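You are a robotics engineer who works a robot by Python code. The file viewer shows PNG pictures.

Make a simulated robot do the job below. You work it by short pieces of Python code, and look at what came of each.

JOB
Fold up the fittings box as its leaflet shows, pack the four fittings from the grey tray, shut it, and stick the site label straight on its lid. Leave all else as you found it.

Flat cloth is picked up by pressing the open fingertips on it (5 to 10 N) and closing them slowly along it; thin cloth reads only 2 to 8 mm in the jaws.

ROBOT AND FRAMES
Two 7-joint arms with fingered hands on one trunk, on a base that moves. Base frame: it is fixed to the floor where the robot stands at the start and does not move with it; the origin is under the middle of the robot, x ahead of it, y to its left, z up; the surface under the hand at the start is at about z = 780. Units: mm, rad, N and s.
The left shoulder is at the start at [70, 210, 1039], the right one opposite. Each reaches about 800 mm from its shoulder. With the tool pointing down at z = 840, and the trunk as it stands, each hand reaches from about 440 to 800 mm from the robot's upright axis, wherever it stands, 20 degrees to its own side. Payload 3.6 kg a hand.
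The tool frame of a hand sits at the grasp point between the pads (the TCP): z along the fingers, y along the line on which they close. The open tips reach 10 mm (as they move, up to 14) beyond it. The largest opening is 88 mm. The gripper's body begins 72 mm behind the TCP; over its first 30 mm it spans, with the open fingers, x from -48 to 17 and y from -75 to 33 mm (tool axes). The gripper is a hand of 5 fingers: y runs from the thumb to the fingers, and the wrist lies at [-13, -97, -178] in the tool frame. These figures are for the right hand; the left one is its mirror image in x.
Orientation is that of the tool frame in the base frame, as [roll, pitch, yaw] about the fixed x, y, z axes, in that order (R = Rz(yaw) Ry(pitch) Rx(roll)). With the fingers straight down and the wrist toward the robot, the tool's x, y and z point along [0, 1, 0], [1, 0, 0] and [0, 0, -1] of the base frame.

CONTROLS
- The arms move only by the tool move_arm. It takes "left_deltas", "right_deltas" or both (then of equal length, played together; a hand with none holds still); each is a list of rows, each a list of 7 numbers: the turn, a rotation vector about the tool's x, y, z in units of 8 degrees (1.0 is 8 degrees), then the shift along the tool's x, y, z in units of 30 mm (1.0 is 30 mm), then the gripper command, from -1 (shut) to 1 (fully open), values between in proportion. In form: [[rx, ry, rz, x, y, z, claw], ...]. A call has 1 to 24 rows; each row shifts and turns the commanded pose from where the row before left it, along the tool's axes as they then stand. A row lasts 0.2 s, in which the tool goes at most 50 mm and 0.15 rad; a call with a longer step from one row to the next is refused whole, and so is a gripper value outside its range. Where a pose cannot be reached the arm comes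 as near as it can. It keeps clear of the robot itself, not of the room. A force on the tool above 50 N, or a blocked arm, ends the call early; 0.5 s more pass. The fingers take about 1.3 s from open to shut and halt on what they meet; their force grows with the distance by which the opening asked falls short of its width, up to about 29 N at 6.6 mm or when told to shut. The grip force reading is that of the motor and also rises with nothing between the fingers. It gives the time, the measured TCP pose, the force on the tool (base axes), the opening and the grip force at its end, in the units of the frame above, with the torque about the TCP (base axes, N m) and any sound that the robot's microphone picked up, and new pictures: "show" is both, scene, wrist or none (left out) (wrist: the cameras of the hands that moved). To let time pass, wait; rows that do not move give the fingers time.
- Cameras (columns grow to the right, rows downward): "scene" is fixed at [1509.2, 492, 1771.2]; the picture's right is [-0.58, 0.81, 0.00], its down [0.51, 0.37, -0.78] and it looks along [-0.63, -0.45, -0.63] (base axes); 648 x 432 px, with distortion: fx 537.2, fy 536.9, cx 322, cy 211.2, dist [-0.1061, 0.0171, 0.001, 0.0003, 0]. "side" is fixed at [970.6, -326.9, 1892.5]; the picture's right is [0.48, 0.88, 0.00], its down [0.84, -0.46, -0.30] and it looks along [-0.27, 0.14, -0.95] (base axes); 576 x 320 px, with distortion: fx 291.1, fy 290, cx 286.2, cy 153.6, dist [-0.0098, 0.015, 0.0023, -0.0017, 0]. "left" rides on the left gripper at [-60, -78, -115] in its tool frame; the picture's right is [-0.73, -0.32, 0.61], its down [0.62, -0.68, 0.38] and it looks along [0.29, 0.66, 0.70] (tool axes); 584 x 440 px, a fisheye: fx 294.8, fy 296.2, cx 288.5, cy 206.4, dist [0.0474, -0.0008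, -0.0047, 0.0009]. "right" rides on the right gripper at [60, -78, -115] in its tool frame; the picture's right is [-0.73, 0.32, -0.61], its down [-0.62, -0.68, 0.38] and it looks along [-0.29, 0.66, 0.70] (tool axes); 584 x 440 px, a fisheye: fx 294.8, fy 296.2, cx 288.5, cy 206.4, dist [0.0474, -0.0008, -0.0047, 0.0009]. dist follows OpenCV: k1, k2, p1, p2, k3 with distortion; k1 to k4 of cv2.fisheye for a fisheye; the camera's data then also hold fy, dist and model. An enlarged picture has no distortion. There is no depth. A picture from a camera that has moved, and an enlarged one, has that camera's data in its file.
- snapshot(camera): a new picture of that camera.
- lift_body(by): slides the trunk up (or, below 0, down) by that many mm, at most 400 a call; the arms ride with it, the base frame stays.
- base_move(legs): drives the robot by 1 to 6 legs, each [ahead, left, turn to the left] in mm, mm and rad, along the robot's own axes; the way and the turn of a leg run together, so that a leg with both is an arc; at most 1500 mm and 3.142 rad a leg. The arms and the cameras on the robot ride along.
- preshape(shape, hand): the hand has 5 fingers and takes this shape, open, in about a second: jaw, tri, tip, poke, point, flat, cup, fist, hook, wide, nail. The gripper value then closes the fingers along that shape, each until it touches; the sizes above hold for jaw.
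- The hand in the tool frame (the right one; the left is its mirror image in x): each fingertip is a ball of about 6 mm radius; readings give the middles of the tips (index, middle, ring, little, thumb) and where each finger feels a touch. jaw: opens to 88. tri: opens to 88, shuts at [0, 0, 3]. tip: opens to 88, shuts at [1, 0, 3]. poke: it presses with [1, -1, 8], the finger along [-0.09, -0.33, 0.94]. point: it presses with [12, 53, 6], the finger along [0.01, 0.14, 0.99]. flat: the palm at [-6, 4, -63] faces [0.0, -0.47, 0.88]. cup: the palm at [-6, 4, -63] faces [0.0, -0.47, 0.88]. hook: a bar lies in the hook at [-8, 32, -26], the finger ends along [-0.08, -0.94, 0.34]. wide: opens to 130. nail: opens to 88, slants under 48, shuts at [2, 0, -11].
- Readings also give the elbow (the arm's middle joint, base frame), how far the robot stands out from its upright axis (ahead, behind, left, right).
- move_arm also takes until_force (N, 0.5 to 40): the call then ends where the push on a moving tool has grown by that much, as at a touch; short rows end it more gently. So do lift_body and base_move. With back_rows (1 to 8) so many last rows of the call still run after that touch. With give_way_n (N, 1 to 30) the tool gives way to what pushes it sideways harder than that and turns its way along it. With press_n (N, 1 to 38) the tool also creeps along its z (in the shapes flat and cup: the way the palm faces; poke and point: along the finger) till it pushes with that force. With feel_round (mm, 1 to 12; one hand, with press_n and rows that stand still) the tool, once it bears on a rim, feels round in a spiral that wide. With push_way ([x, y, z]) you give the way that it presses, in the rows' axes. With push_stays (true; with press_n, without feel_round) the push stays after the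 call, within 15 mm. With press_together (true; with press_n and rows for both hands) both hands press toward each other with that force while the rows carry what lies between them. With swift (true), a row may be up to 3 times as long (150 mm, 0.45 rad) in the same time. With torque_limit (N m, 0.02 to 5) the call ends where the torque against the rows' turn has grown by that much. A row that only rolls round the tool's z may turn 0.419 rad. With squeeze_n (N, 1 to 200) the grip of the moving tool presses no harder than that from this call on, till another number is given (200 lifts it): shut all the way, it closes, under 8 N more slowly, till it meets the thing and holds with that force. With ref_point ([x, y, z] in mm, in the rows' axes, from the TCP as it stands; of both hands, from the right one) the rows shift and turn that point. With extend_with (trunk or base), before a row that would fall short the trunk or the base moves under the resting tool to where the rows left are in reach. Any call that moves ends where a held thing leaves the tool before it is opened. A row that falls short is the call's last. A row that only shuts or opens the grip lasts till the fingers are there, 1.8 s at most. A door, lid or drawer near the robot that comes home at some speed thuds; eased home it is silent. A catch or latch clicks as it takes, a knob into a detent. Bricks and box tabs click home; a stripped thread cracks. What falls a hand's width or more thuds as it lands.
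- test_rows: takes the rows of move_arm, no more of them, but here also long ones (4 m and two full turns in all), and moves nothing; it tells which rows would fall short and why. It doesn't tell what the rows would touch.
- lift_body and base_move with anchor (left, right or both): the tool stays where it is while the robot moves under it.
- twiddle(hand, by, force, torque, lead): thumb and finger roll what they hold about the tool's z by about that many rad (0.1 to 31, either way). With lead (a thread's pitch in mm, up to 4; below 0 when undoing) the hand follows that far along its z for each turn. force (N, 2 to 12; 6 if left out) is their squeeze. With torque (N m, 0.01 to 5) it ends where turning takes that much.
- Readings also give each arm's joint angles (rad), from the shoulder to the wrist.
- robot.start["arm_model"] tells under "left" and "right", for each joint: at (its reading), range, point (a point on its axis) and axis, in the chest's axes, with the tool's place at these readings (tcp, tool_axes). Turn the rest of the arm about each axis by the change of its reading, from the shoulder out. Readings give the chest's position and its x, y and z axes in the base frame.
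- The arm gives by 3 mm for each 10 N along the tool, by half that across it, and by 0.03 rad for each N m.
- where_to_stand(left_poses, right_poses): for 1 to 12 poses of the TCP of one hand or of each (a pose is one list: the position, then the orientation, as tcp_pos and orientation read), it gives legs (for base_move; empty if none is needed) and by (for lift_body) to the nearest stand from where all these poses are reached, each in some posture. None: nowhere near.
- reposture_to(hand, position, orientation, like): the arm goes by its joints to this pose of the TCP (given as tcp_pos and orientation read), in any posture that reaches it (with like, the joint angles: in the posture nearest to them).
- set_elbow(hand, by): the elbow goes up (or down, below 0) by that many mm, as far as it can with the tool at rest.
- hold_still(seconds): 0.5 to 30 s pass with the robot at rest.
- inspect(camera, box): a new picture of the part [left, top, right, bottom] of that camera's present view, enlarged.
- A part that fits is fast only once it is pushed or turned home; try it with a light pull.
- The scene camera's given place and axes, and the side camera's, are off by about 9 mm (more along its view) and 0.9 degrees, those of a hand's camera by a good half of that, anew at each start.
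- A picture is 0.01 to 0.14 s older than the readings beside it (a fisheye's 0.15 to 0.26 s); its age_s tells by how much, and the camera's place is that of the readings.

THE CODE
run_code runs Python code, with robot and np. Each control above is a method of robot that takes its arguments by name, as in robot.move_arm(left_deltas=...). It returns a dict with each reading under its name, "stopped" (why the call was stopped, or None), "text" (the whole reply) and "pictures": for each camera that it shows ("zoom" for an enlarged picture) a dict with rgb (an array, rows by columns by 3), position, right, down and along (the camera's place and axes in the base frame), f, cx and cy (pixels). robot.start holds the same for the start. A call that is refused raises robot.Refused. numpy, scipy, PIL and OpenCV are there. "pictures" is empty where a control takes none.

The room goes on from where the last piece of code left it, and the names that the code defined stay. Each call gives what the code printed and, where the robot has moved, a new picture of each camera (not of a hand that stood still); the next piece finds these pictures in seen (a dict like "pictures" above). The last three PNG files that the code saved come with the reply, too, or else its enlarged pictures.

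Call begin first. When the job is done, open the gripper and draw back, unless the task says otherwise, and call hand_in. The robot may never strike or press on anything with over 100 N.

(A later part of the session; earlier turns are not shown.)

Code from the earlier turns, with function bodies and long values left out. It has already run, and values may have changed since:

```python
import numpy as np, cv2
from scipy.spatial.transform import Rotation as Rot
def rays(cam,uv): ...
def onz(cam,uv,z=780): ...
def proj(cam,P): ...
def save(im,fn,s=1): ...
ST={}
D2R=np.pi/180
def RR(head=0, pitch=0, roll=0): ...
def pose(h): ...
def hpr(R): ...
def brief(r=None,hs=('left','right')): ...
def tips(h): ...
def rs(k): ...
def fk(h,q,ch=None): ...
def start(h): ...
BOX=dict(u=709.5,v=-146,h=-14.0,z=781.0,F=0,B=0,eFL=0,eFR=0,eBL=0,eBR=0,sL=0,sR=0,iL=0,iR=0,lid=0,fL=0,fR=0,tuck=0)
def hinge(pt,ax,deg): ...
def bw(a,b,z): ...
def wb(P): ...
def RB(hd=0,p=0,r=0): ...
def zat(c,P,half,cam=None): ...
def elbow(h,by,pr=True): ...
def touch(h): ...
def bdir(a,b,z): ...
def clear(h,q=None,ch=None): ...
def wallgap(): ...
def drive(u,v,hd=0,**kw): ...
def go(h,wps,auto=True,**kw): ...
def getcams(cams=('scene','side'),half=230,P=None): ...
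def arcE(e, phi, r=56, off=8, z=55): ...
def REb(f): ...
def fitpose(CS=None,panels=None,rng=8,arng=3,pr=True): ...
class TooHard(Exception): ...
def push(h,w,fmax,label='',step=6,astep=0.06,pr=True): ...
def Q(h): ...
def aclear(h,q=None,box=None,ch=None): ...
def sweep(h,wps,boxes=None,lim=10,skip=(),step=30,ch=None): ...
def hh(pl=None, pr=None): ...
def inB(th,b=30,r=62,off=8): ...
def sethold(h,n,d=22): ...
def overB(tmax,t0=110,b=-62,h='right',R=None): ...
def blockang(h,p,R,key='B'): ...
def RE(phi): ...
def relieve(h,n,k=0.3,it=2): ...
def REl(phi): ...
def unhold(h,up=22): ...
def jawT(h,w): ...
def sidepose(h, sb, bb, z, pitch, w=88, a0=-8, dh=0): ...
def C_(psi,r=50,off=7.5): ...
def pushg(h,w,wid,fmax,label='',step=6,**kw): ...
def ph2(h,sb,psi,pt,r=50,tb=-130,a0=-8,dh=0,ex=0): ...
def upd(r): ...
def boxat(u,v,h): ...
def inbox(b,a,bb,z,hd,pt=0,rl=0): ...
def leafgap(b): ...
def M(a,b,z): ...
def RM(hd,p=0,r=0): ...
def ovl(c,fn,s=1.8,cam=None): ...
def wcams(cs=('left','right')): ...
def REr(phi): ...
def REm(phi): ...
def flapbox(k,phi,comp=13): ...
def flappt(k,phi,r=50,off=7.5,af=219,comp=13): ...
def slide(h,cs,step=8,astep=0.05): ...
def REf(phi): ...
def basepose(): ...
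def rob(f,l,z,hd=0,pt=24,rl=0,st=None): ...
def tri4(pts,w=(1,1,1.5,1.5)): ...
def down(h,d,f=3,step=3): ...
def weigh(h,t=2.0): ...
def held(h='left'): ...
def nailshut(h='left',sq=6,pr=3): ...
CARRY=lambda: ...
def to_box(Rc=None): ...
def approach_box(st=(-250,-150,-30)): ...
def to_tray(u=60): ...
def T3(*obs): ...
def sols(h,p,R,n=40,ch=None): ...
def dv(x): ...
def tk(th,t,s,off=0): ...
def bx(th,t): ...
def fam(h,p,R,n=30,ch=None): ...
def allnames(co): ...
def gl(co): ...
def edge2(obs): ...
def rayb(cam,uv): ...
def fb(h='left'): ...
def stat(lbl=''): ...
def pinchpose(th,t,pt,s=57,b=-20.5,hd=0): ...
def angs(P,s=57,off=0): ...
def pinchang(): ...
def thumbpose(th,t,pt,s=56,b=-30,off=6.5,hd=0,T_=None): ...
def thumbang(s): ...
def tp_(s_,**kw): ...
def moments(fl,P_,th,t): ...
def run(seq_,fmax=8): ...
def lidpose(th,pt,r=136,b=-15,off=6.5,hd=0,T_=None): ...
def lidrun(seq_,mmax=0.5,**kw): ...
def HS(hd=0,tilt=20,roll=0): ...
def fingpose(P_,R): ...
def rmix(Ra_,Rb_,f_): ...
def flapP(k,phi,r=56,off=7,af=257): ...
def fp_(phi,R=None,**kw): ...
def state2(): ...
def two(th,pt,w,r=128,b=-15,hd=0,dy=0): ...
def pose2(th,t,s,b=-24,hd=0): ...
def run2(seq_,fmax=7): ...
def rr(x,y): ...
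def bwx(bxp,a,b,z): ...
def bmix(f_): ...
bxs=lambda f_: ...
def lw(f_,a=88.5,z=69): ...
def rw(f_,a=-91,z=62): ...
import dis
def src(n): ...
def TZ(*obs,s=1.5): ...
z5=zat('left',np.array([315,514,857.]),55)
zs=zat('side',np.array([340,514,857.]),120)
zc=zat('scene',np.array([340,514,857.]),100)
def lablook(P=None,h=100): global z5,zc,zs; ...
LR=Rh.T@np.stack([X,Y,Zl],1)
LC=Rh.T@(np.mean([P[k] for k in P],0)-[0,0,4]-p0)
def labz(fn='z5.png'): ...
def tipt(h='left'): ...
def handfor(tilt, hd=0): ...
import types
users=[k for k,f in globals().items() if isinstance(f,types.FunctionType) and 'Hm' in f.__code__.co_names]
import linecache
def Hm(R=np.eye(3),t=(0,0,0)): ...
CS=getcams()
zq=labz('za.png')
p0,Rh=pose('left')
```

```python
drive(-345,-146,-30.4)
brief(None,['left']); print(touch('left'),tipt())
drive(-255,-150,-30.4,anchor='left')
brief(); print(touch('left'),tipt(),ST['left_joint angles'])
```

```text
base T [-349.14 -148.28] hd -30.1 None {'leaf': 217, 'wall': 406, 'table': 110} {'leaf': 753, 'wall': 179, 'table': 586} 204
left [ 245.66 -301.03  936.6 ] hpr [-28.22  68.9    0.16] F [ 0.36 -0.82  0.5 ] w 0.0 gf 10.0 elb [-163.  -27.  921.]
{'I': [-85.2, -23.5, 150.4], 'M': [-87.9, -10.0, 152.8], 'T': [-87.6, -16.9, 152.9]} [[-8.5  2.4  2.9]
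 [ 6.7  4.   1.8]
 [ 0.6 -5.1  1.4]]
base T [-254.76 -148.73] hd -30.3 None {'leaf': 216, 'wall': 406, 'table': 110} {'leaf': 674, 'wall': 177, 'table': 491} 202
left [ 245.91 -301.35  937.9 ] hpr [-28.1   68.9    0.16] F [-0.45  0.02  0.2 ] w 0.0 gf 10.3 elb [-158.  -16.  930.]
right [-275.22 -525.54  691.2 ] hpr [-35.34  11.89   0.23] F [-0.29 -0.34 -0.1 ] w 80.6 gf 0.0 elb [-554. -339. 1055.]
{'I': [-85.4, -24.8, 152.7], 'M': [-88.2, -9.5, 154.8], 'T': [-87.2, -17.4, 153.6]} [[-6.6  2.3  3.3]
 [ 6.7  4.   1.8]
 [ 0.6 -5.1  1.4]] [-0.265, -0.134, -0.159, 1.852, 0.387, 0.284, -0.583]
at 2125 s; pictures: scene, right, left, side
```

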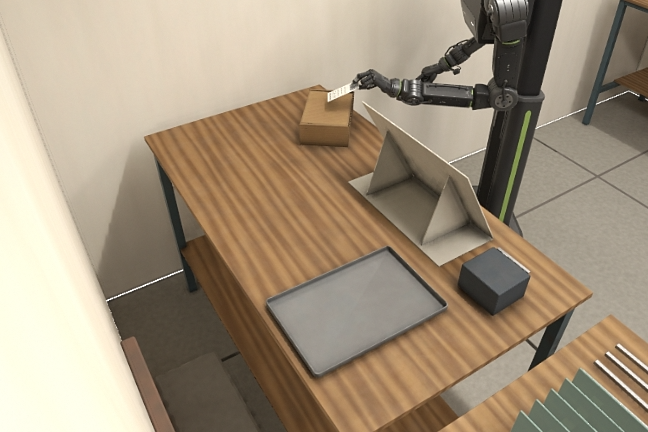

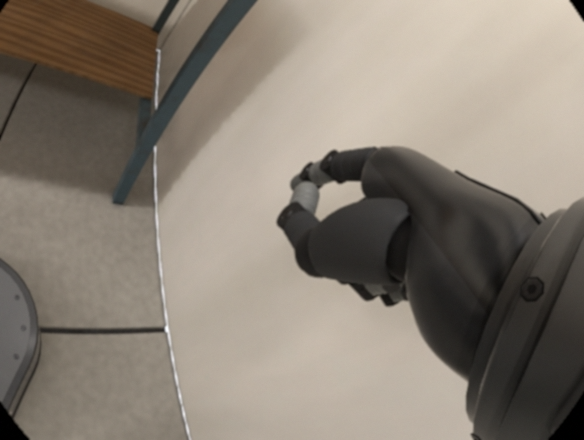

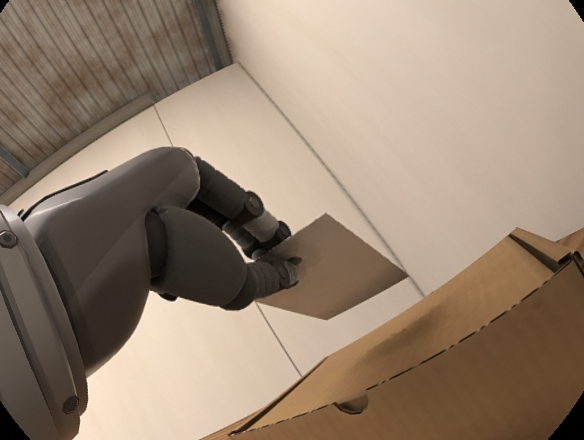

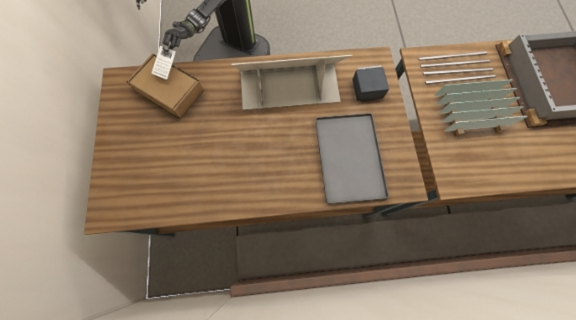

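```python
def labpose(fa,fb_,fz,tilt,hd=0):
    Rl=Rot.from_euler('ZY',[(BOX['h']+hd)*D2R,tilt*D2R]).as_matrix(); Rh_=Rl@LR.T
    C=bw(fa,fb_,fz)-56.5*Rl[:,0]
    return C-Rh_@LC,Rh_
pt_,Rt_=labpose(56.5,-20,95,25)
print(wb(pt_),hpr(Rt_))
r=go('left',[(pt_,Rt_)],auto=False,step=8,astep=0.04,hold=2)
print(ST['left_joint angles'],tipt())
def boxlook(h=150,P=None,s=2):
    global z5,zs,zc
    P=bw(0,-10,85) if P is None else P
    upd(robot.hold_still(seconds=0.5))
    z5=labz('z5.png')
    zs=zat('side',P,h); save(zs['rgb'],'zs.png',s)
    zc=zat('scene',P,h); save(zc['rgb'],'zc.png',s)
boxlook(165)
```

```text
[-37.02 -18.89 134.09] [-13.28  66.89 -21.  ]
left [ 285.81 -332.48  915.8 ] hpr [-13.68  66.96 -20.43] F [-0.62 -0.82  0.5 ] w 0.0 gf 9.3 elb [-84. -12. 920.]
[-0.07, 0.0, -0.244, 1.635, 0.695, 0.358, -0.6] [[-6.6  2.3  3.3]
 [ 6.7  4.   1.8]
 [ 0.6 -5.1  1.4]]
at 2127 s; pictures: scene, left, side, z5.png, zs.png, zc.png
```

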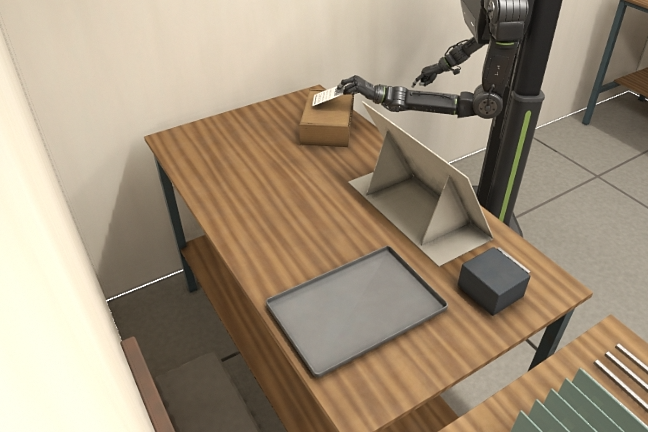

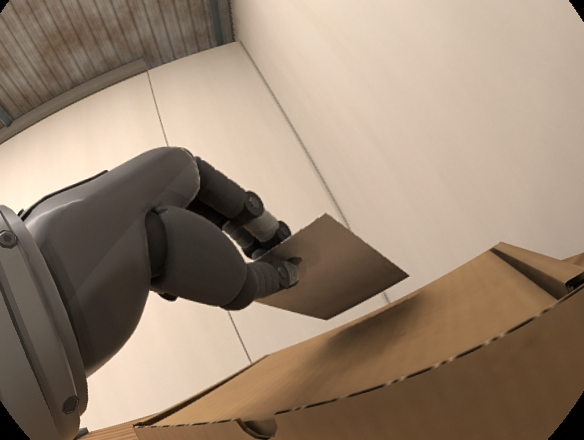

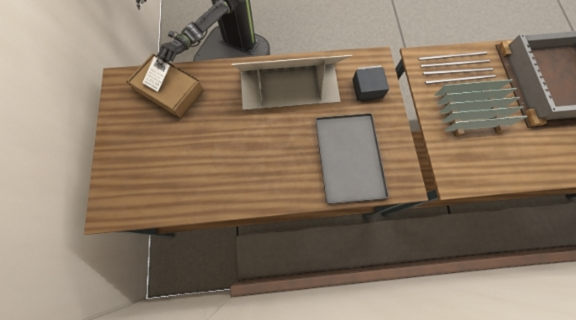

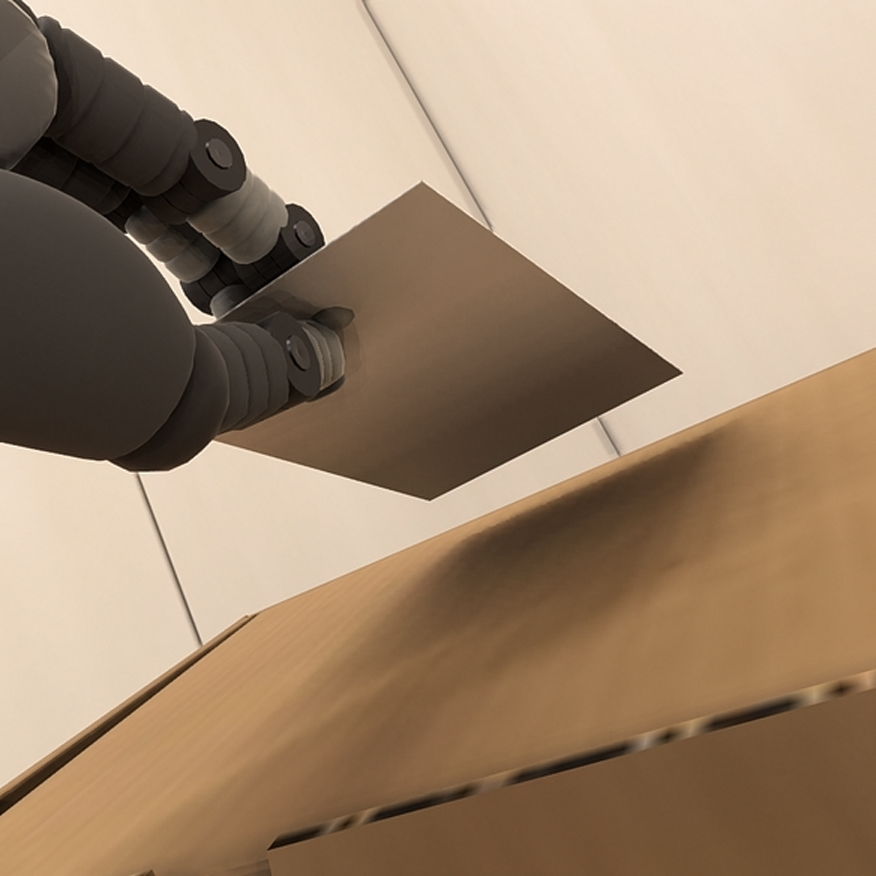

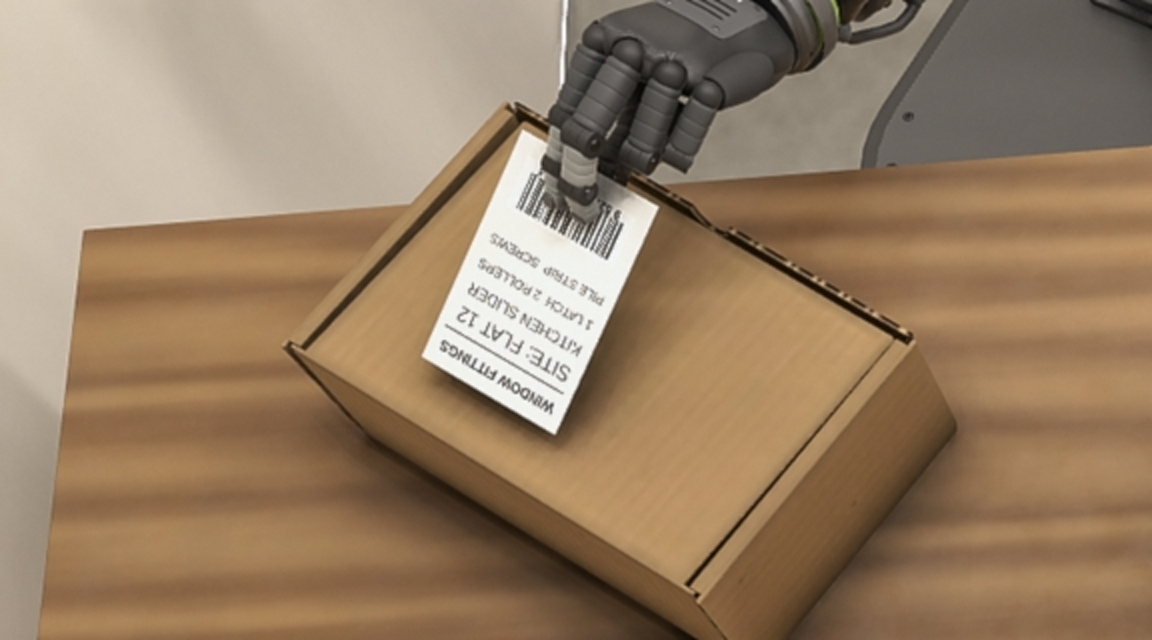

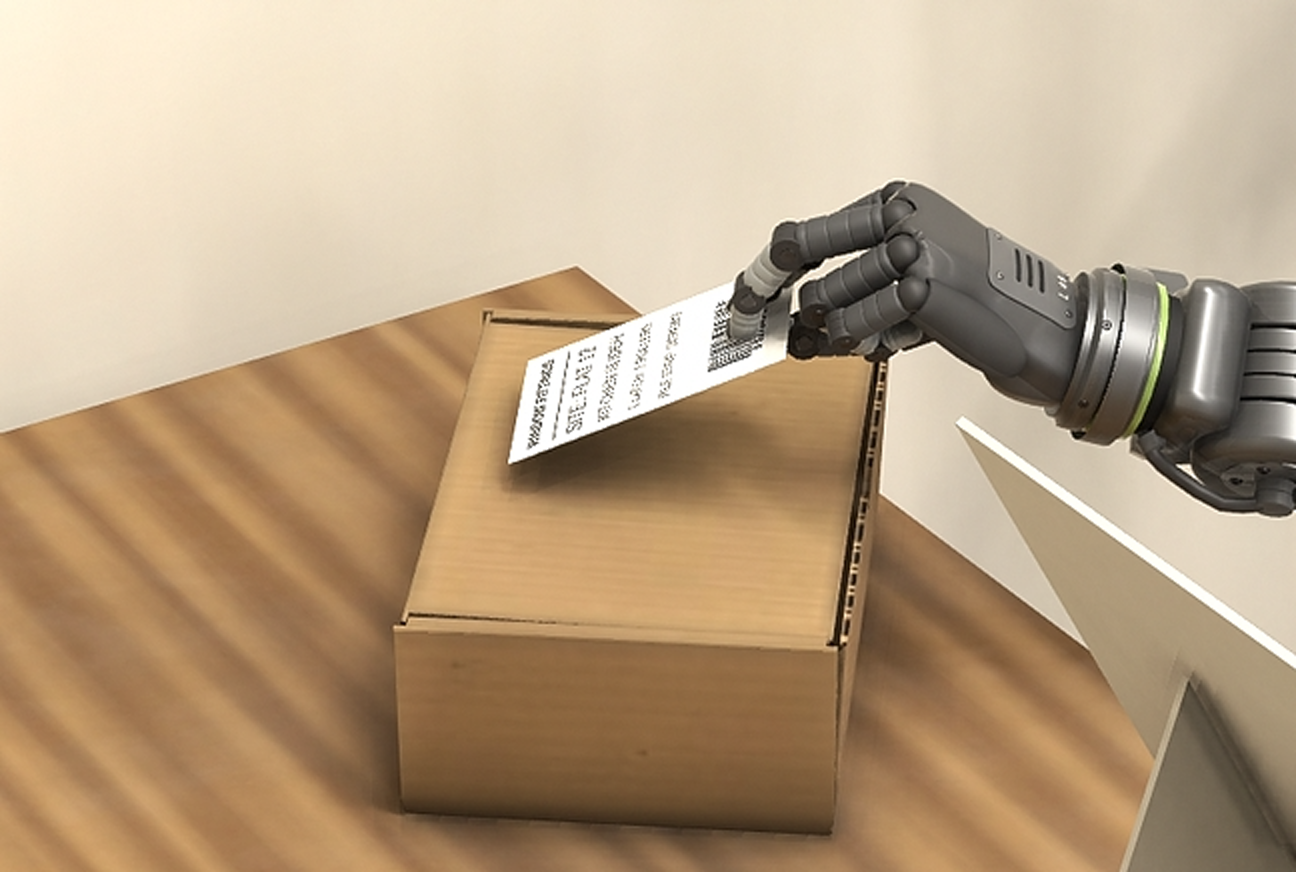

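```python
PL={}
for nm,a,b in [('nl',(658,207),(786,358)),('fr',(422,355),(528,360)),('fl',(556,434),(508,463)),('BR',(285,345),(484,312)),('BL',(699,601),(395,627)),('FL',(914,339),(841,648))]:
    w_=TZ((zs,a),(zc,b),s=2); PL[nm]=wb(w_[0]); print(nm,PL[nm].round(1),w_[1])
print('FR',wb(np.append(np.ravel(onz(zs,(510/2,103/2),z=782.5+PL['FL'][2]))[:2],782.5+PL['FL'][2])).round(1))
print('nr',wb(np.append(np.ravel(onz(zs,(524/2,128/2),z=782.5+PL['nl'][2]))[:2],782.5+PL['nl'][2])).round(1))
def ang(d): return np.degrees(np.arctan2(d[1],d[0]))
print('label long',ang(PL['fl']-PL['nl']),'far edge',ang(PL['fl']-PL['fr'])-90,'box back',ang(PL['BL']-PL['BR'])-90,'box side',ang(PL['BL']-PL['FL']))
```

```text
nl [-51.4  21.5 139.6] [1.3, 1.3]
fr [ 53.5 -53.5  94.4] [1.0, 1.0]
fl [51.7 23.2 91.8] [1.2, 1.2]
BR [  80.  -124.6   77.3] [0.7, 0.7]
BL [ 80.2 123.6  79. ] [1.3, 1.3]
FL [-80.4 122.5  79.3] [1.6, 1.6]
FR [ -78.6 -121.4   79.3]
nr [-50.3 -55.6 139.6]
label long 0.9565008877858375 far edge 1.3671409772359908 box back -0.033729790770081536 box side 0.3926022971590619
at 2127 s; pictures: none, as the robot has not moved
```

```python
def relab(PL,nr=None):
    global LR,LC
    Wd={k:bw(*PL[k]) for k in ('nl','fr','fl')}
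    X=Wd['fl']-Wd['nl']; X/=np.linalg.norm(X); Y=Wd['fl']-Wd['fr']; Y-=X*(Y@X); Y/=np.linalg.norm(Y)
    p0,Rh=start('left')
    LR=Rh.T@np.stack([X,Y,np.cross(X,Y)],1); LC=Rh.T@((Wd['fl']+Wd['fr'])/2-56.5*X-p0)
    print(LR.round(3),LC.round(1))
relab(PL)
pt_,Rt_=labpose(56.5,-20,83,25,hd=0.2)
print(wb(pt_),hpr(Rt_))
r=go('left',[(pt_,Rt_)],auto=False,step=3,astep=0.02,hold=2)
print(ST['left_joint angles'],tipt(),touch('left'))
boxlook(165)
```

```text
[[ 0.    0.99 -0.12]
 [-0.06  0.12  0.99]
 [ 1.    0.01  0.06]] [ 2.  -1.4 42.1]
[-33.23 -22.36 123.96] [-18.85  67.38 -16.61]
left [ 285.59 -339.46  906.4 ] hpr [-18.76  67.39 -16.9 ] F [0.37 0.16 0.5 ] w 0.0 gf 10.2 elb [-73.  -8. 922.]
[-0.045, 0.037, -0.279, 1.585, 0.681, 0.386, -0.569] [[-6.6  2.3  3.3]
 [ 6.7  4.   1.8]
 [ 0.6 -5.1  1.4]] {'I': [-30.8, -30.6, 122.2], 'M': [-32.3, -16.4, 121.8], 'T': [-32.1, -24.7, 122.6]}
at 2129 s; pictures: scene, left, side, z5.png, zs.png, zc.png
```

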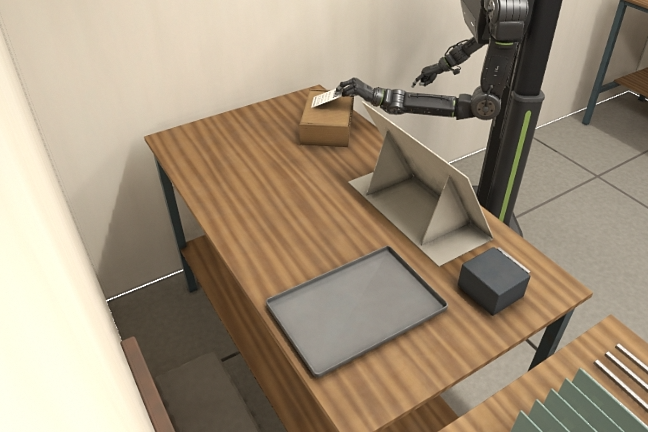

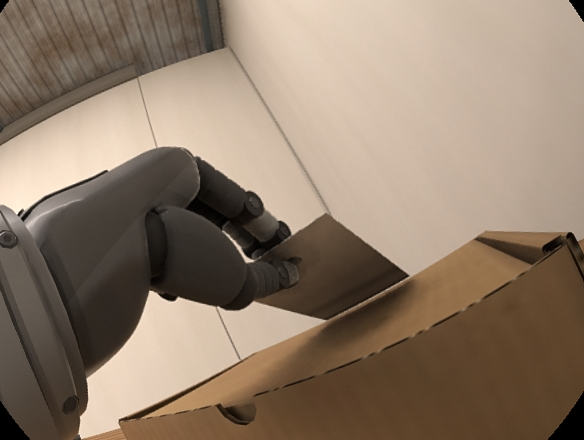

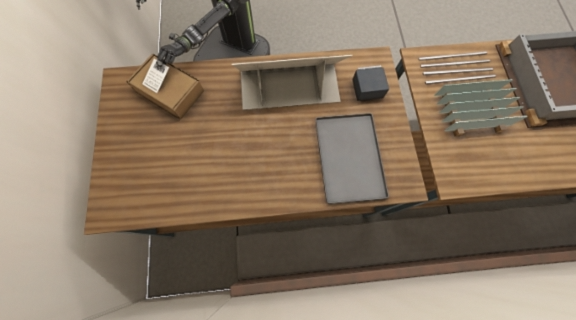

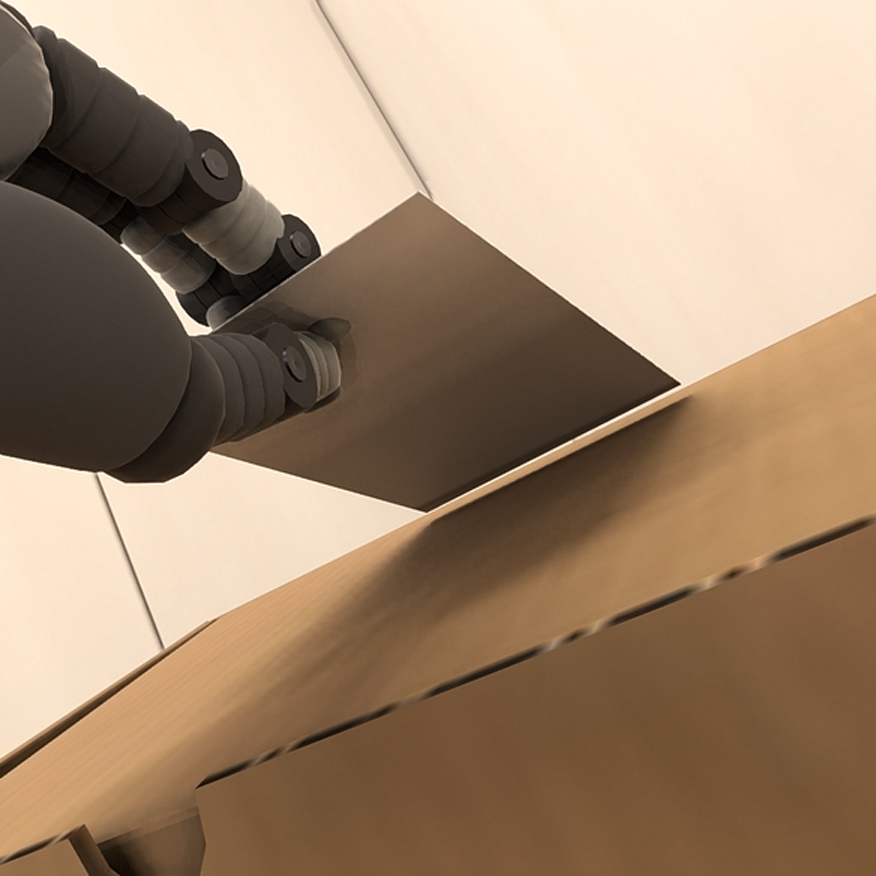

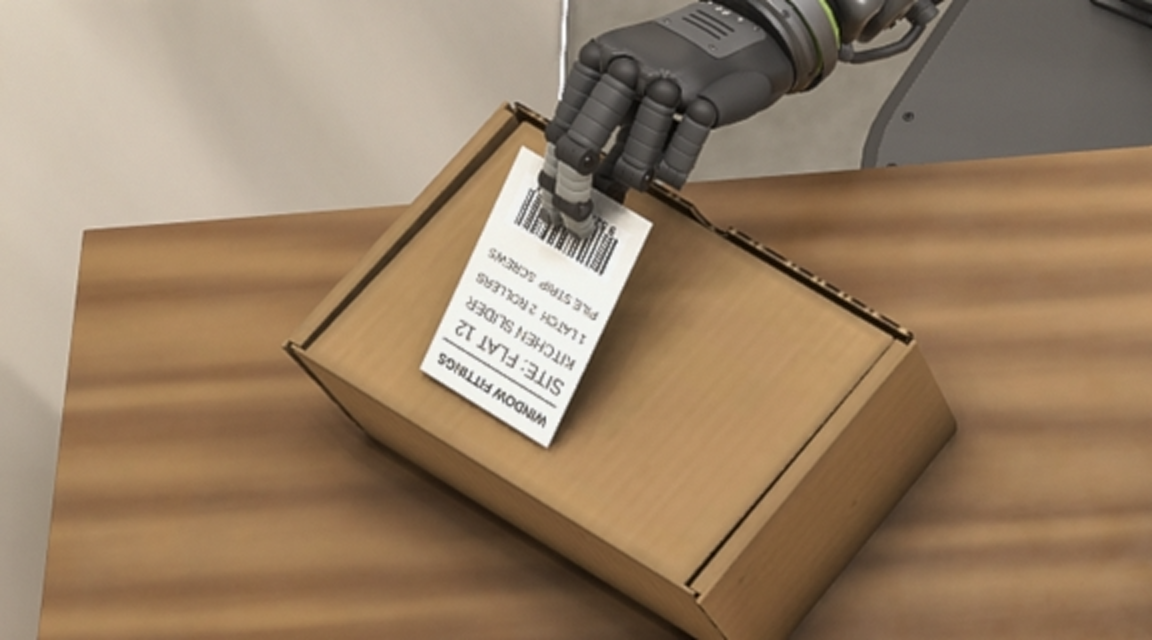

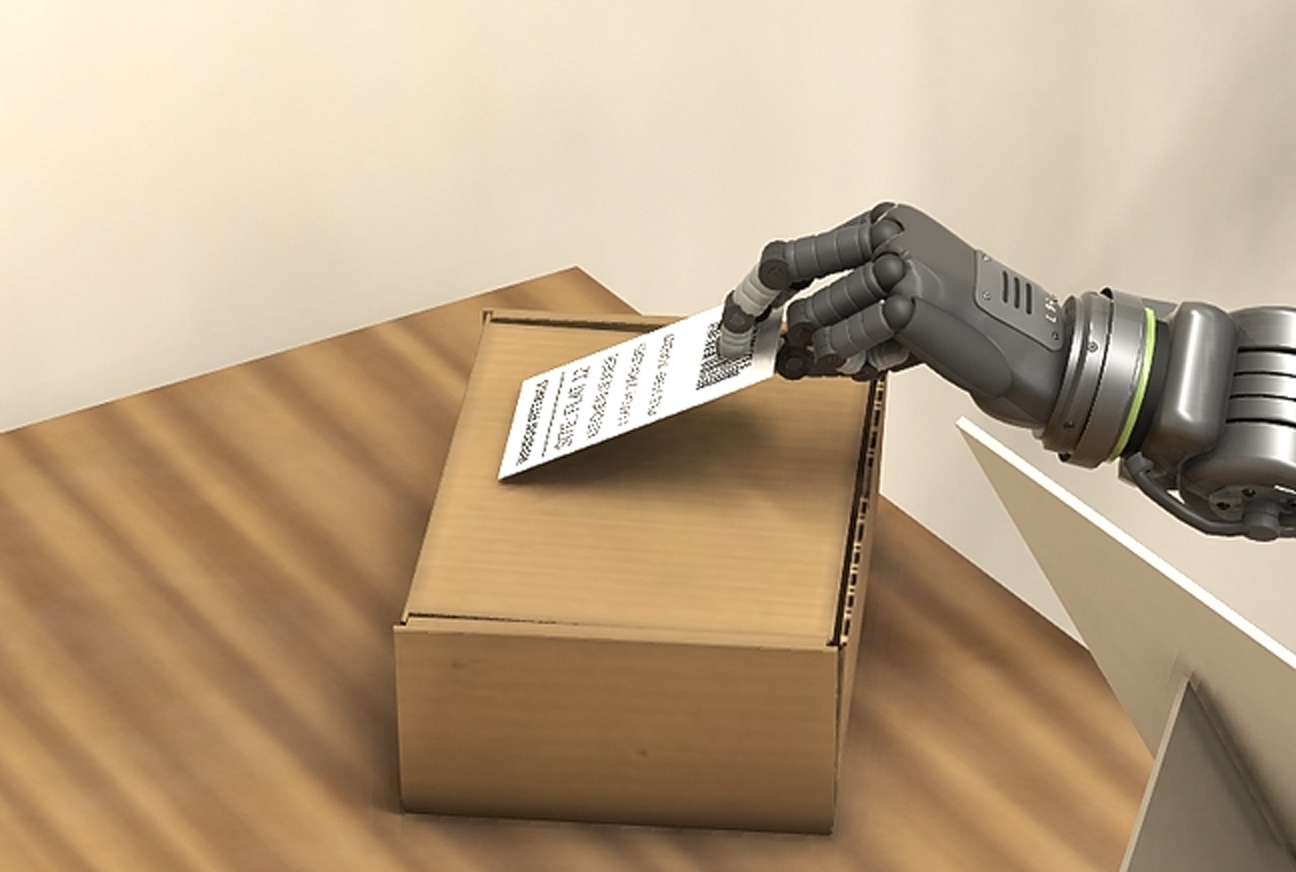

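```python
from scipy.optimize import least_squares
from scipy.ndimage import map_coordinates
def lcorn(x,L=113.0,W=76.0):
    Rl=Rot.from_euler('ZYX',np.array(x[3:6])*D2R).as_matrix()
    return np.array([np.array(x[:3])+Rl@np.array([a*L/2,b*W/2,0]) for a,b in [(-1,-1),(1,-1),(1,1),(-1,1)]]) # nr, fr, fl, nl (box frame)
def bwm(Pb): return np.array([bw(*p_) for p_ in Pb])
def edgepts(cam,A,B,cen,rng_=5,t0=0.06,t1=0.94,n=30,sign=1,ch=2,thr=12):
    im=cam['rgb'][:,:,ch].astype(float); out=[]
    a,b,c=proj(cam,np.array([A,B,cen])); d=(b-a)/np.linalg.norm(b-a); nn=np.array([-d[1],d[0]])
    if nn@(c-a)>0: nn=-nn
    for t_ in np.linspace(t0,t1,n):
        p_=proj(cam,np.array([A+(B-A)*t_]))[0]; s=np.arange(-rng_,rng_+.01,0.2)
        v=np.mean([map_coordinates(im,[(p_[1]+s*nn[1]+k*d[1]),(p_[0]+s*nn[0]+k*d[0])],order=1) for k in(-1,0,1)],0)
        g=sign*(v[:-6]-v[6:]); i=np.argmax(g)
        if g[i]>thr and 0<i<len(g)-1:
            w=np.maximum(g-0.5*g[i],0)*(abs(np.arange(len(g))-i)<8); out.append(p_+nn*((s[3:-3]*w).sum()/w.sum()))
    return np.array(out)
def labfit(x0,cams,edges=((0,1),(1,2),(2,3),(3,0)),free=(0,1,2,3,4,5),it=3,pr=True):
    x=np.array(x0,float); free=list(free)
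    for k in range(it):
        Cn=bwm(lcorn(x)); obs=[]
        for cam in cams:
            for i,j in edges:
                e=edgepts(cam,Cn[i],Cn[j],Cn.mean(0),rng_=[7,3,2.4][min(k,2)],thr=25)
                if len(e)>4: obs.append((cam,i,j,e))
        def res(y):
            xx=x.copy(); xx[free]=y[:len(free)]; Cn=bwm(lcorn(xx)); o=[]; sh=y[len(free):]
            for cam,i,j,e in obs:
                a,b=proj(cam,Cn[[i,j]]); 
                if len(cams)>1 and cam is cams[1]: a=a+sh; b=b+sh
                d=(b-a)/np.linalg.norm(b-a); o+=list((e-a)@np.array([-d[1],d[0]]))
            return np.array(o+list(sh*0.3))
        s=least_squares(res,np.append(x[free],[0,0]),loss='soft_l1',f_scale=0.3); x[free]=s.x[:len(free)]
    if pr: print('label centre',x[:3].round(1),'head %.2f tilt %.2f roll %.2f'%tuple(x[3:]),'shift',s.x[-2:].round(1),'med res %.2f'%np.median(abs(s.fun)),'n',[len(o[3]) for o in obs]); print(lcorn(x).round(1))
    return x
XL=labfit([5.3,-20,107,0.2,25,0],[zs,zc])
for nm,a,b in [('nl',(652,225),(774,375)),('fr',(420,369),(522,380)),('fl',(548,447),(498,479))]:
    w_=TZ((zs,a),(zc,b),s=2); PL[nm]=wb(w_[0]); print(nm,PL[nm].round(1),w_[1])
print('label long',ang(PL['fl']-PL['nl']),'far edge',ang(PL['fl']-PL['fr'])-90)
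```

```text
label centre [  9.5 -11.3 117.9] head -0.38 tilt 24.99 roll -0.22 shift [ 0.1 -0.2] med res 0.02 n [30, 30, 30, 19, 12, 5]
[[-41.9 -49.  142. ]
 [ 60.5 -49.7  94.2]
 [ 60.9  26.3  93.9]
 [-41.5  27.  141.7]]
nl [-46.3  17.5 130. ] [1.9, 1.9]
fr [ 56.8 -58.9  82.8] [1.2, 1.2]
fl [56.4 16.9 81.4] [1.2, 1.2]
label long -0.37949893325373346 far edge 0.2932656855936102
at 2129 s; pictures: none, as the robot has not moved
```

```python
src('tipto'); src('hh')
pr_,Rr_=pose('right'); TIPR=Rr_.T@(np.array(tips('right'))[0]-pr_); print(TIPR, ((np.array(tips('right'))-pr_)@Rr_).round(0))
plow=(pose('left')[0]+bdir([-7,0,-24]),pose('left')[1])
for hd in (37,55,70,85):
  for pt in (15,30):
    R_=RB(hd,pt,0); p_=bw(44,-20,87)-R_@TIPR
    print('hd',hd,'pt',pt,'tcp',wb(p_).round(),'hh',hh(plow,(p_,R_)))
    S=sols('right',p_,R_,n=20); S=[q for q in S if abs(q[4])<1.7]
    S.sort(key=lambda q:fk('right',q)[2][3][2])
    for q in S[::2]: print('     ',q.round(2),clear('right',q),fk('right',q)[2][3].round())
print(ST['right_joint angles'])
```

```text
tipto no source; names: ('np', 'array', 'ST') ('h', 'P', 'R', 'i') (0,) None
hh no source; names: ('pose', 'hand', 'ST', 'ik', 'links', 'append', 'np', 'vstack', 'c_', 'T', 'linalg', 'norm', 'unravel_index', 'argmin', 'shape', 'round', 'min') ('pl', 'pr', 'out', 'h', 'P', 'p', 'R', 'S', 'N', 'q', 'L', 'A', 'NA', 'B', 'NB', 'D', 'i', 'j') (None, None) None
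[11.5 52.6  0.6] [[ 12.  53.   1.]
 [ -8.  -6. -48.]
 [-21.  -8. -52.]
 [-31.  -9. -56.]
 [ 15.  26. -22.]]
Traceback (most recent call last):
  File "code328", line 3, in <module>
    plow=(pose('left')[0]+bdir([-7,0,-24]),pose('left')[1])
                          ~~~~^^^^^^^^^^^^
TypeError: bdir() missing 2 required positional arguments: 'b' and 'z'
at 2129 s; pictures: none, as the robot has not moved
```

```python
plow=(pose('left')[0]+bdir(-7,0,-24),pose('left')[1])
for hd in (37,55,70,85):
  for pt in (15,30):
    R_=RB(hd,pt,0); p_=bw(44,-20,87)-R_@TIPR
    print('hd',hd,'pt',pt,'tcp',wb(p_).round(),'hh',hh(plow,(p_,R_)))
    S=sols('right',p_,R_,n=20); S=[q for q in S if abs(q[4])<1.7]
    S.sort(key=lambda q:fk('right',q)[2][3][2])
    for q in S[::2]: print('     ',q.round(2),clear('right',q),fk('right',q)[2][3].round())
print(ST['right_joint angles'])
```

```text
hd 37 pt 15 tcp [ 10. -60.  74.] hh (25, 'Id', 'Tp')
      [ 0.53 -0.08 -0.59  1.27  0.16 -0.85  0.1 ] {'leaf': 308, 'wall': 224, 'table': 139} [-132. -420.  978.]
      [ 1.06  0.22 -1.54  1.27  0.37 -0.67  1.  ] {'leaf': 308, 'wall': 131, 'table': 139} [ -93. -533. 1079.]
hd 37 pt 30 tcp [ 14. -57.  61.] hh (27, 'Tb', 'cam')
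      [ 0.35 -0.18 -0.37  1.25  0.19 -0.49 -0.25] {'leaf': 305, 'wall': 270, 'table': 98} [-160. -372.  956.]
      [ 0.59  0.13 -0.95  1.25 -0.08 -0.47  0.69] {'leaf': 305, 'wall': 175, 'table': 98} [-152. -473.  983.]
hd 55 pt 15 tcp [ 24. -68.  74.] hh (44, 'Id', 'Tp')
      [ 0.73  0.09 -0.79  1.11  0.78 -0.74 -0.3 ] {'leaf': 352, 'wall': 166, 'table': 139} [-117. -481. 1013.]
      [ 1.46  0.13 -2.25  1.11  0.28 -0.08  1.59] {'leaf': 352, 'wall': 128, 'table': 139} [ -50. -532. 1177.]
hd 55 pt 30 tcp [ 27. -64.  61.] hh (46, 'Id', 'Td')
      [ 0.47 -0.34  0.09  1.08  0.68 -0.82 -1.2 ] {'leaf': 351, 'wall': 203, 'table': 98} [-118. -357.  983.]
hd 70 pt 15 tcp [ 37. -72.  74.] hh (56, 'Id', 'Td')
      [ 1.13  0.16 -1.51  0.82 -1.18  0.51  2.24] {'leaf': 363, 'wall': 142, 'table': 139} [ -74. -524. 1099.]
hd 70 pt 30 tcp [ 39. -67.  61.] hh (57, 'Id', 'Td')
      [ 0.78  0.04 -0.69  0.73  1.64 -0.69 -1.35] {'leaf': 361, 'wall': 154, 'table': 98} [-100. -476. 1026.]
      [ 1.36 -0.4   2.56  0.73 -0.85 -1.01 -2.29] {'leaf': 361, 'wall': 154, 'table': 98} [ -12. -415. 1144.]
hd 85 pt 15 tcp [ 51. -72.  74.] hh (65, 'Id', 'Td')
hd 85 pt 30 tcp [ 51. -67.  61.] hh (66, 'Id', 'Td')
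[-1.031, 0.337, 0.147, 1.861, -0.794, -0.028, 1.216]
at 2129 s; pictures: none, as the robot has not moved
```

```python
RP=RB(52,14,0)
def rtip(a,b,z,R_=None):
    R_=RP if R_ is None else R_
    return (bw(a,b,z)-R_@TIPR,R_)
wr=[(np.array([-110,-480,770.]),RR(-15,18,0)),(np.array([40,-470,890.]),RR(0,22,0)),(np.array([190,-465,925.]),RR(10,18,0)),rtip(46,-40,135)]
r=go('right',wr,test=True,auto=False)
for w_ in wr: print(hh(None,w_))
sweep('right',wr)
```

```text
predict right worst {'leaf': 368, 'wall': 54, 'table': 190} end {'leaf': 368, 'wall': 111, 'table': 190} err 0.000 q [0.92, 0.29, -1.11, 1.31, 0.83, -0.74, 0.11] elbow [-120. -544. 1057.]
['every row is in reach']
(241, 'cam', 'Im')
(129, 'cam', 'Id')
(101, 'Im', 'Id')
(54, 'Id', 'Td')
0 [-0.7, 0.79, -0.34, 2.15, -0.56, -0.44, 1.08] e0.000 [552, 161, 357] (402, 'F') {}
1 [0.1, 0.94, -0.74, 2.27, 0.12, -0.7, 0.73] e0.000 [474, 63, 278] (306, 'sR') {}
2 [0.71, 0.64, -0.99, 1.83, 0.65, -0.78, 0.34] e0.000 [426, 54, 219] (222, 'sR') {}
3 [0.92, 0.29, -1.11, 1.31, 0.83, -0.74, 0.11] e0.000 [368, 68, 190] (159, 'rR') {}
at 2129 s; pictures: scene, side
```

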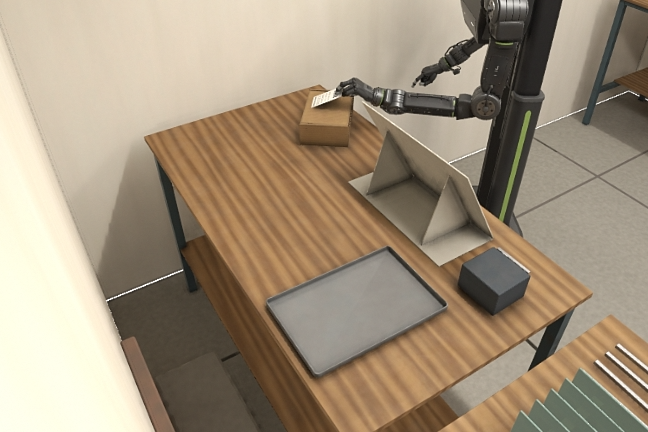

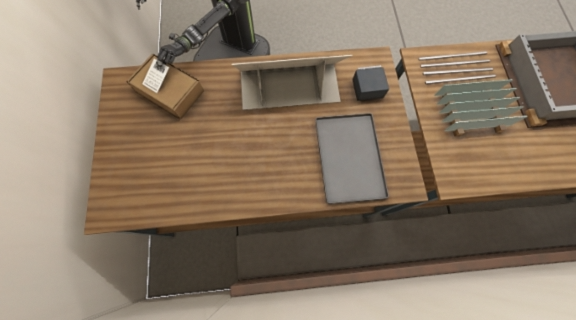

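```python
pt_,Rt_=labpose(56.5,-19.5,93,25,hd=0.55)
r=go('left',[(pt_,Rt_)],auto=False,step=3,astep=0.02)
for w_ in wr[:2]:
    r=go('right',[w_],auto=False,margin=60)
    print(ST['right_joint angles'],clear('right'),wallgap())
    if clear('right')['wall']<150: elbow('right',-60)
print(ST['right_joint angles'],clear('right'),wallgap(),hh())
r=go('right',wr[2:],test=True,auto=False)
```

```text
left [ 286.68 -338.21  916.8 ] hpr [-18.36  67.35 -16.72] F [ 0.07 -0.41 -0.5 ] w 0.0 gf 9.4 elb [-80. -12. 921.]
right [-109.82 -479.25  768.7 ] hpr [-15.08  17.97   0.06] F [0.21 0.53 0.5 ] w 80.6 gf 0.0 elb [-517. -477. 1037.]
[-0.719, 0.759, -0.318, 2.155, -0.548, -0.422, 1.044] {'leaf': 551, 'wall': 169, 'table': 357} 99
right [  41.24 -472.07  890.3 ] hpr [ 0.09 21.86 -0.06] F [ 0.45 -0.78  0.  ] w 80.6 gf 0.1 elb [-389. -589. 1033.]
[0.077, 0.942, -0.719, 2.281, 0.124, -0.702, 0.709] {'leaf': 476, 'wall': 64, 'table': 280} 70
   right elbow -> [-402. -510.  977.] {'leaf': 475, 'wall': 138, 'table': 280}
[-0.171, 0.642, -0.358, 2.278, 0.368, -0.791, 0.185] {'leaf': 475, 'wall': 138, 'table': 280} 132 (129, 'cam', 'Id')
predict right worst {'leaf': 368, 'wall': 113, 'table': 190} end {'leaf': 368, 'wall': 151, 'table': 190} err 0.000 q [0.72, 0.14, -0.73, 1.32, 0.68, -0.91, -0.15] elbow [-126. -496. 1014.]
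['every row is in reach']
at 2136 s; pictures: scene, right, left, side
```

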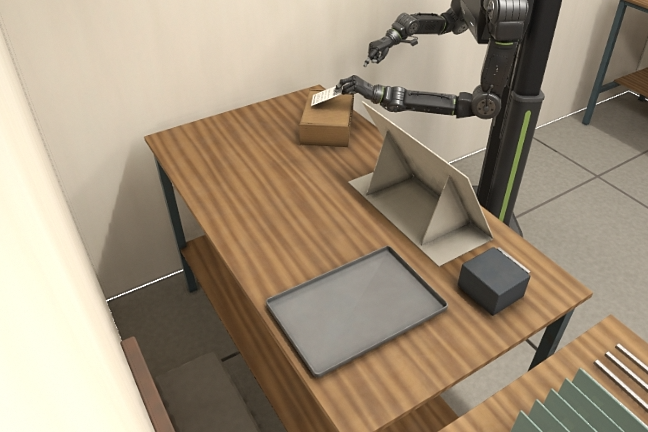

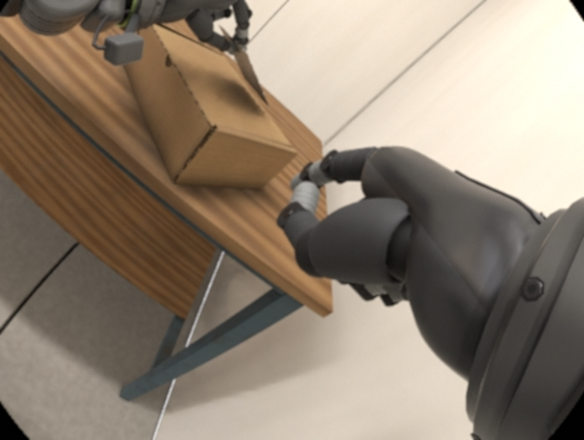

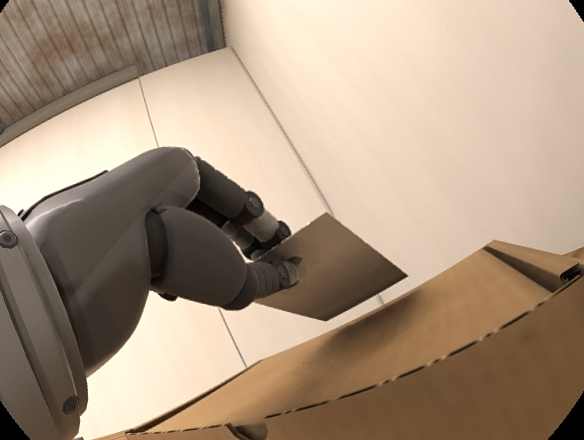

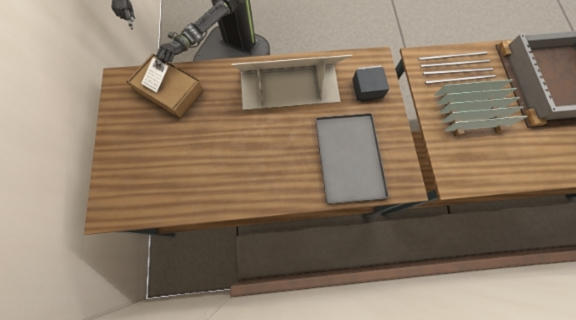

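```python
r=go('right',[wr[2],rtip(50,-100,125)],auto=False,margin=60,step=25)
print(ST['right_joint angles'],clear('right'),wallgap(),hh())
pt_,Rt_=labpose(56.5,-19.5,82.5,25,hd=0.55)
r=go('left',[(pt_,Rt_)],auto=False,step=3,astep=0.02,hold=1)
print(tipt())
def boxlook(h=165,P=None,s=2,show=('r','s','c')):
    global z5,zs,zc,zr
    P=bw(0,-10,85) if P is None else P
    upd(robot.hold_still(seconds=0.5))
    z5=labz('z5.png') if 'l' in show else None
    zr=zat('right',bw(0,-20,90),95)
    zs=zat('side',P,h); zc=zat('scene',P,h)
    if 'r' in show: save(zr['rgb'],'zr.png',1.5)
    if 's' in show: save(zs['rgb'],'zs.png',s)
    if 'c' in show: save(zc['rgb'],'zc.png',s)
boxlook()
```

```text
right [ 261.05 -477.64  894.8 ] hpr [14.6  14.01 -0.18] F [-0.22  0.01 -0.4 ] w 80.6 gf 0.0 elb [-162. -525. 1006.]
[0.661, 0.286, -0.686, 1.415, 0.782, -0.909, -0.222] {'leaf': 421, 'wall': 121, 'table': 181} 237 (99, 'Id', 'Id')
left [ 286.96 -340.6   906.2 ] hpr [-18.2   67.26 -16.96] F [ 0.11 -0.5   0.6 ] w 0.0 gf 9.5 elb [-76.  -7. 922.]
[[-7.8  2.3  2.8]
 [ 6.7  3.7  2.8]
 [ 0.7 -5.6  2.2]]
at 2141 s; pictures: scene, right, left, side, zr.png, zs.png, zc.png
```

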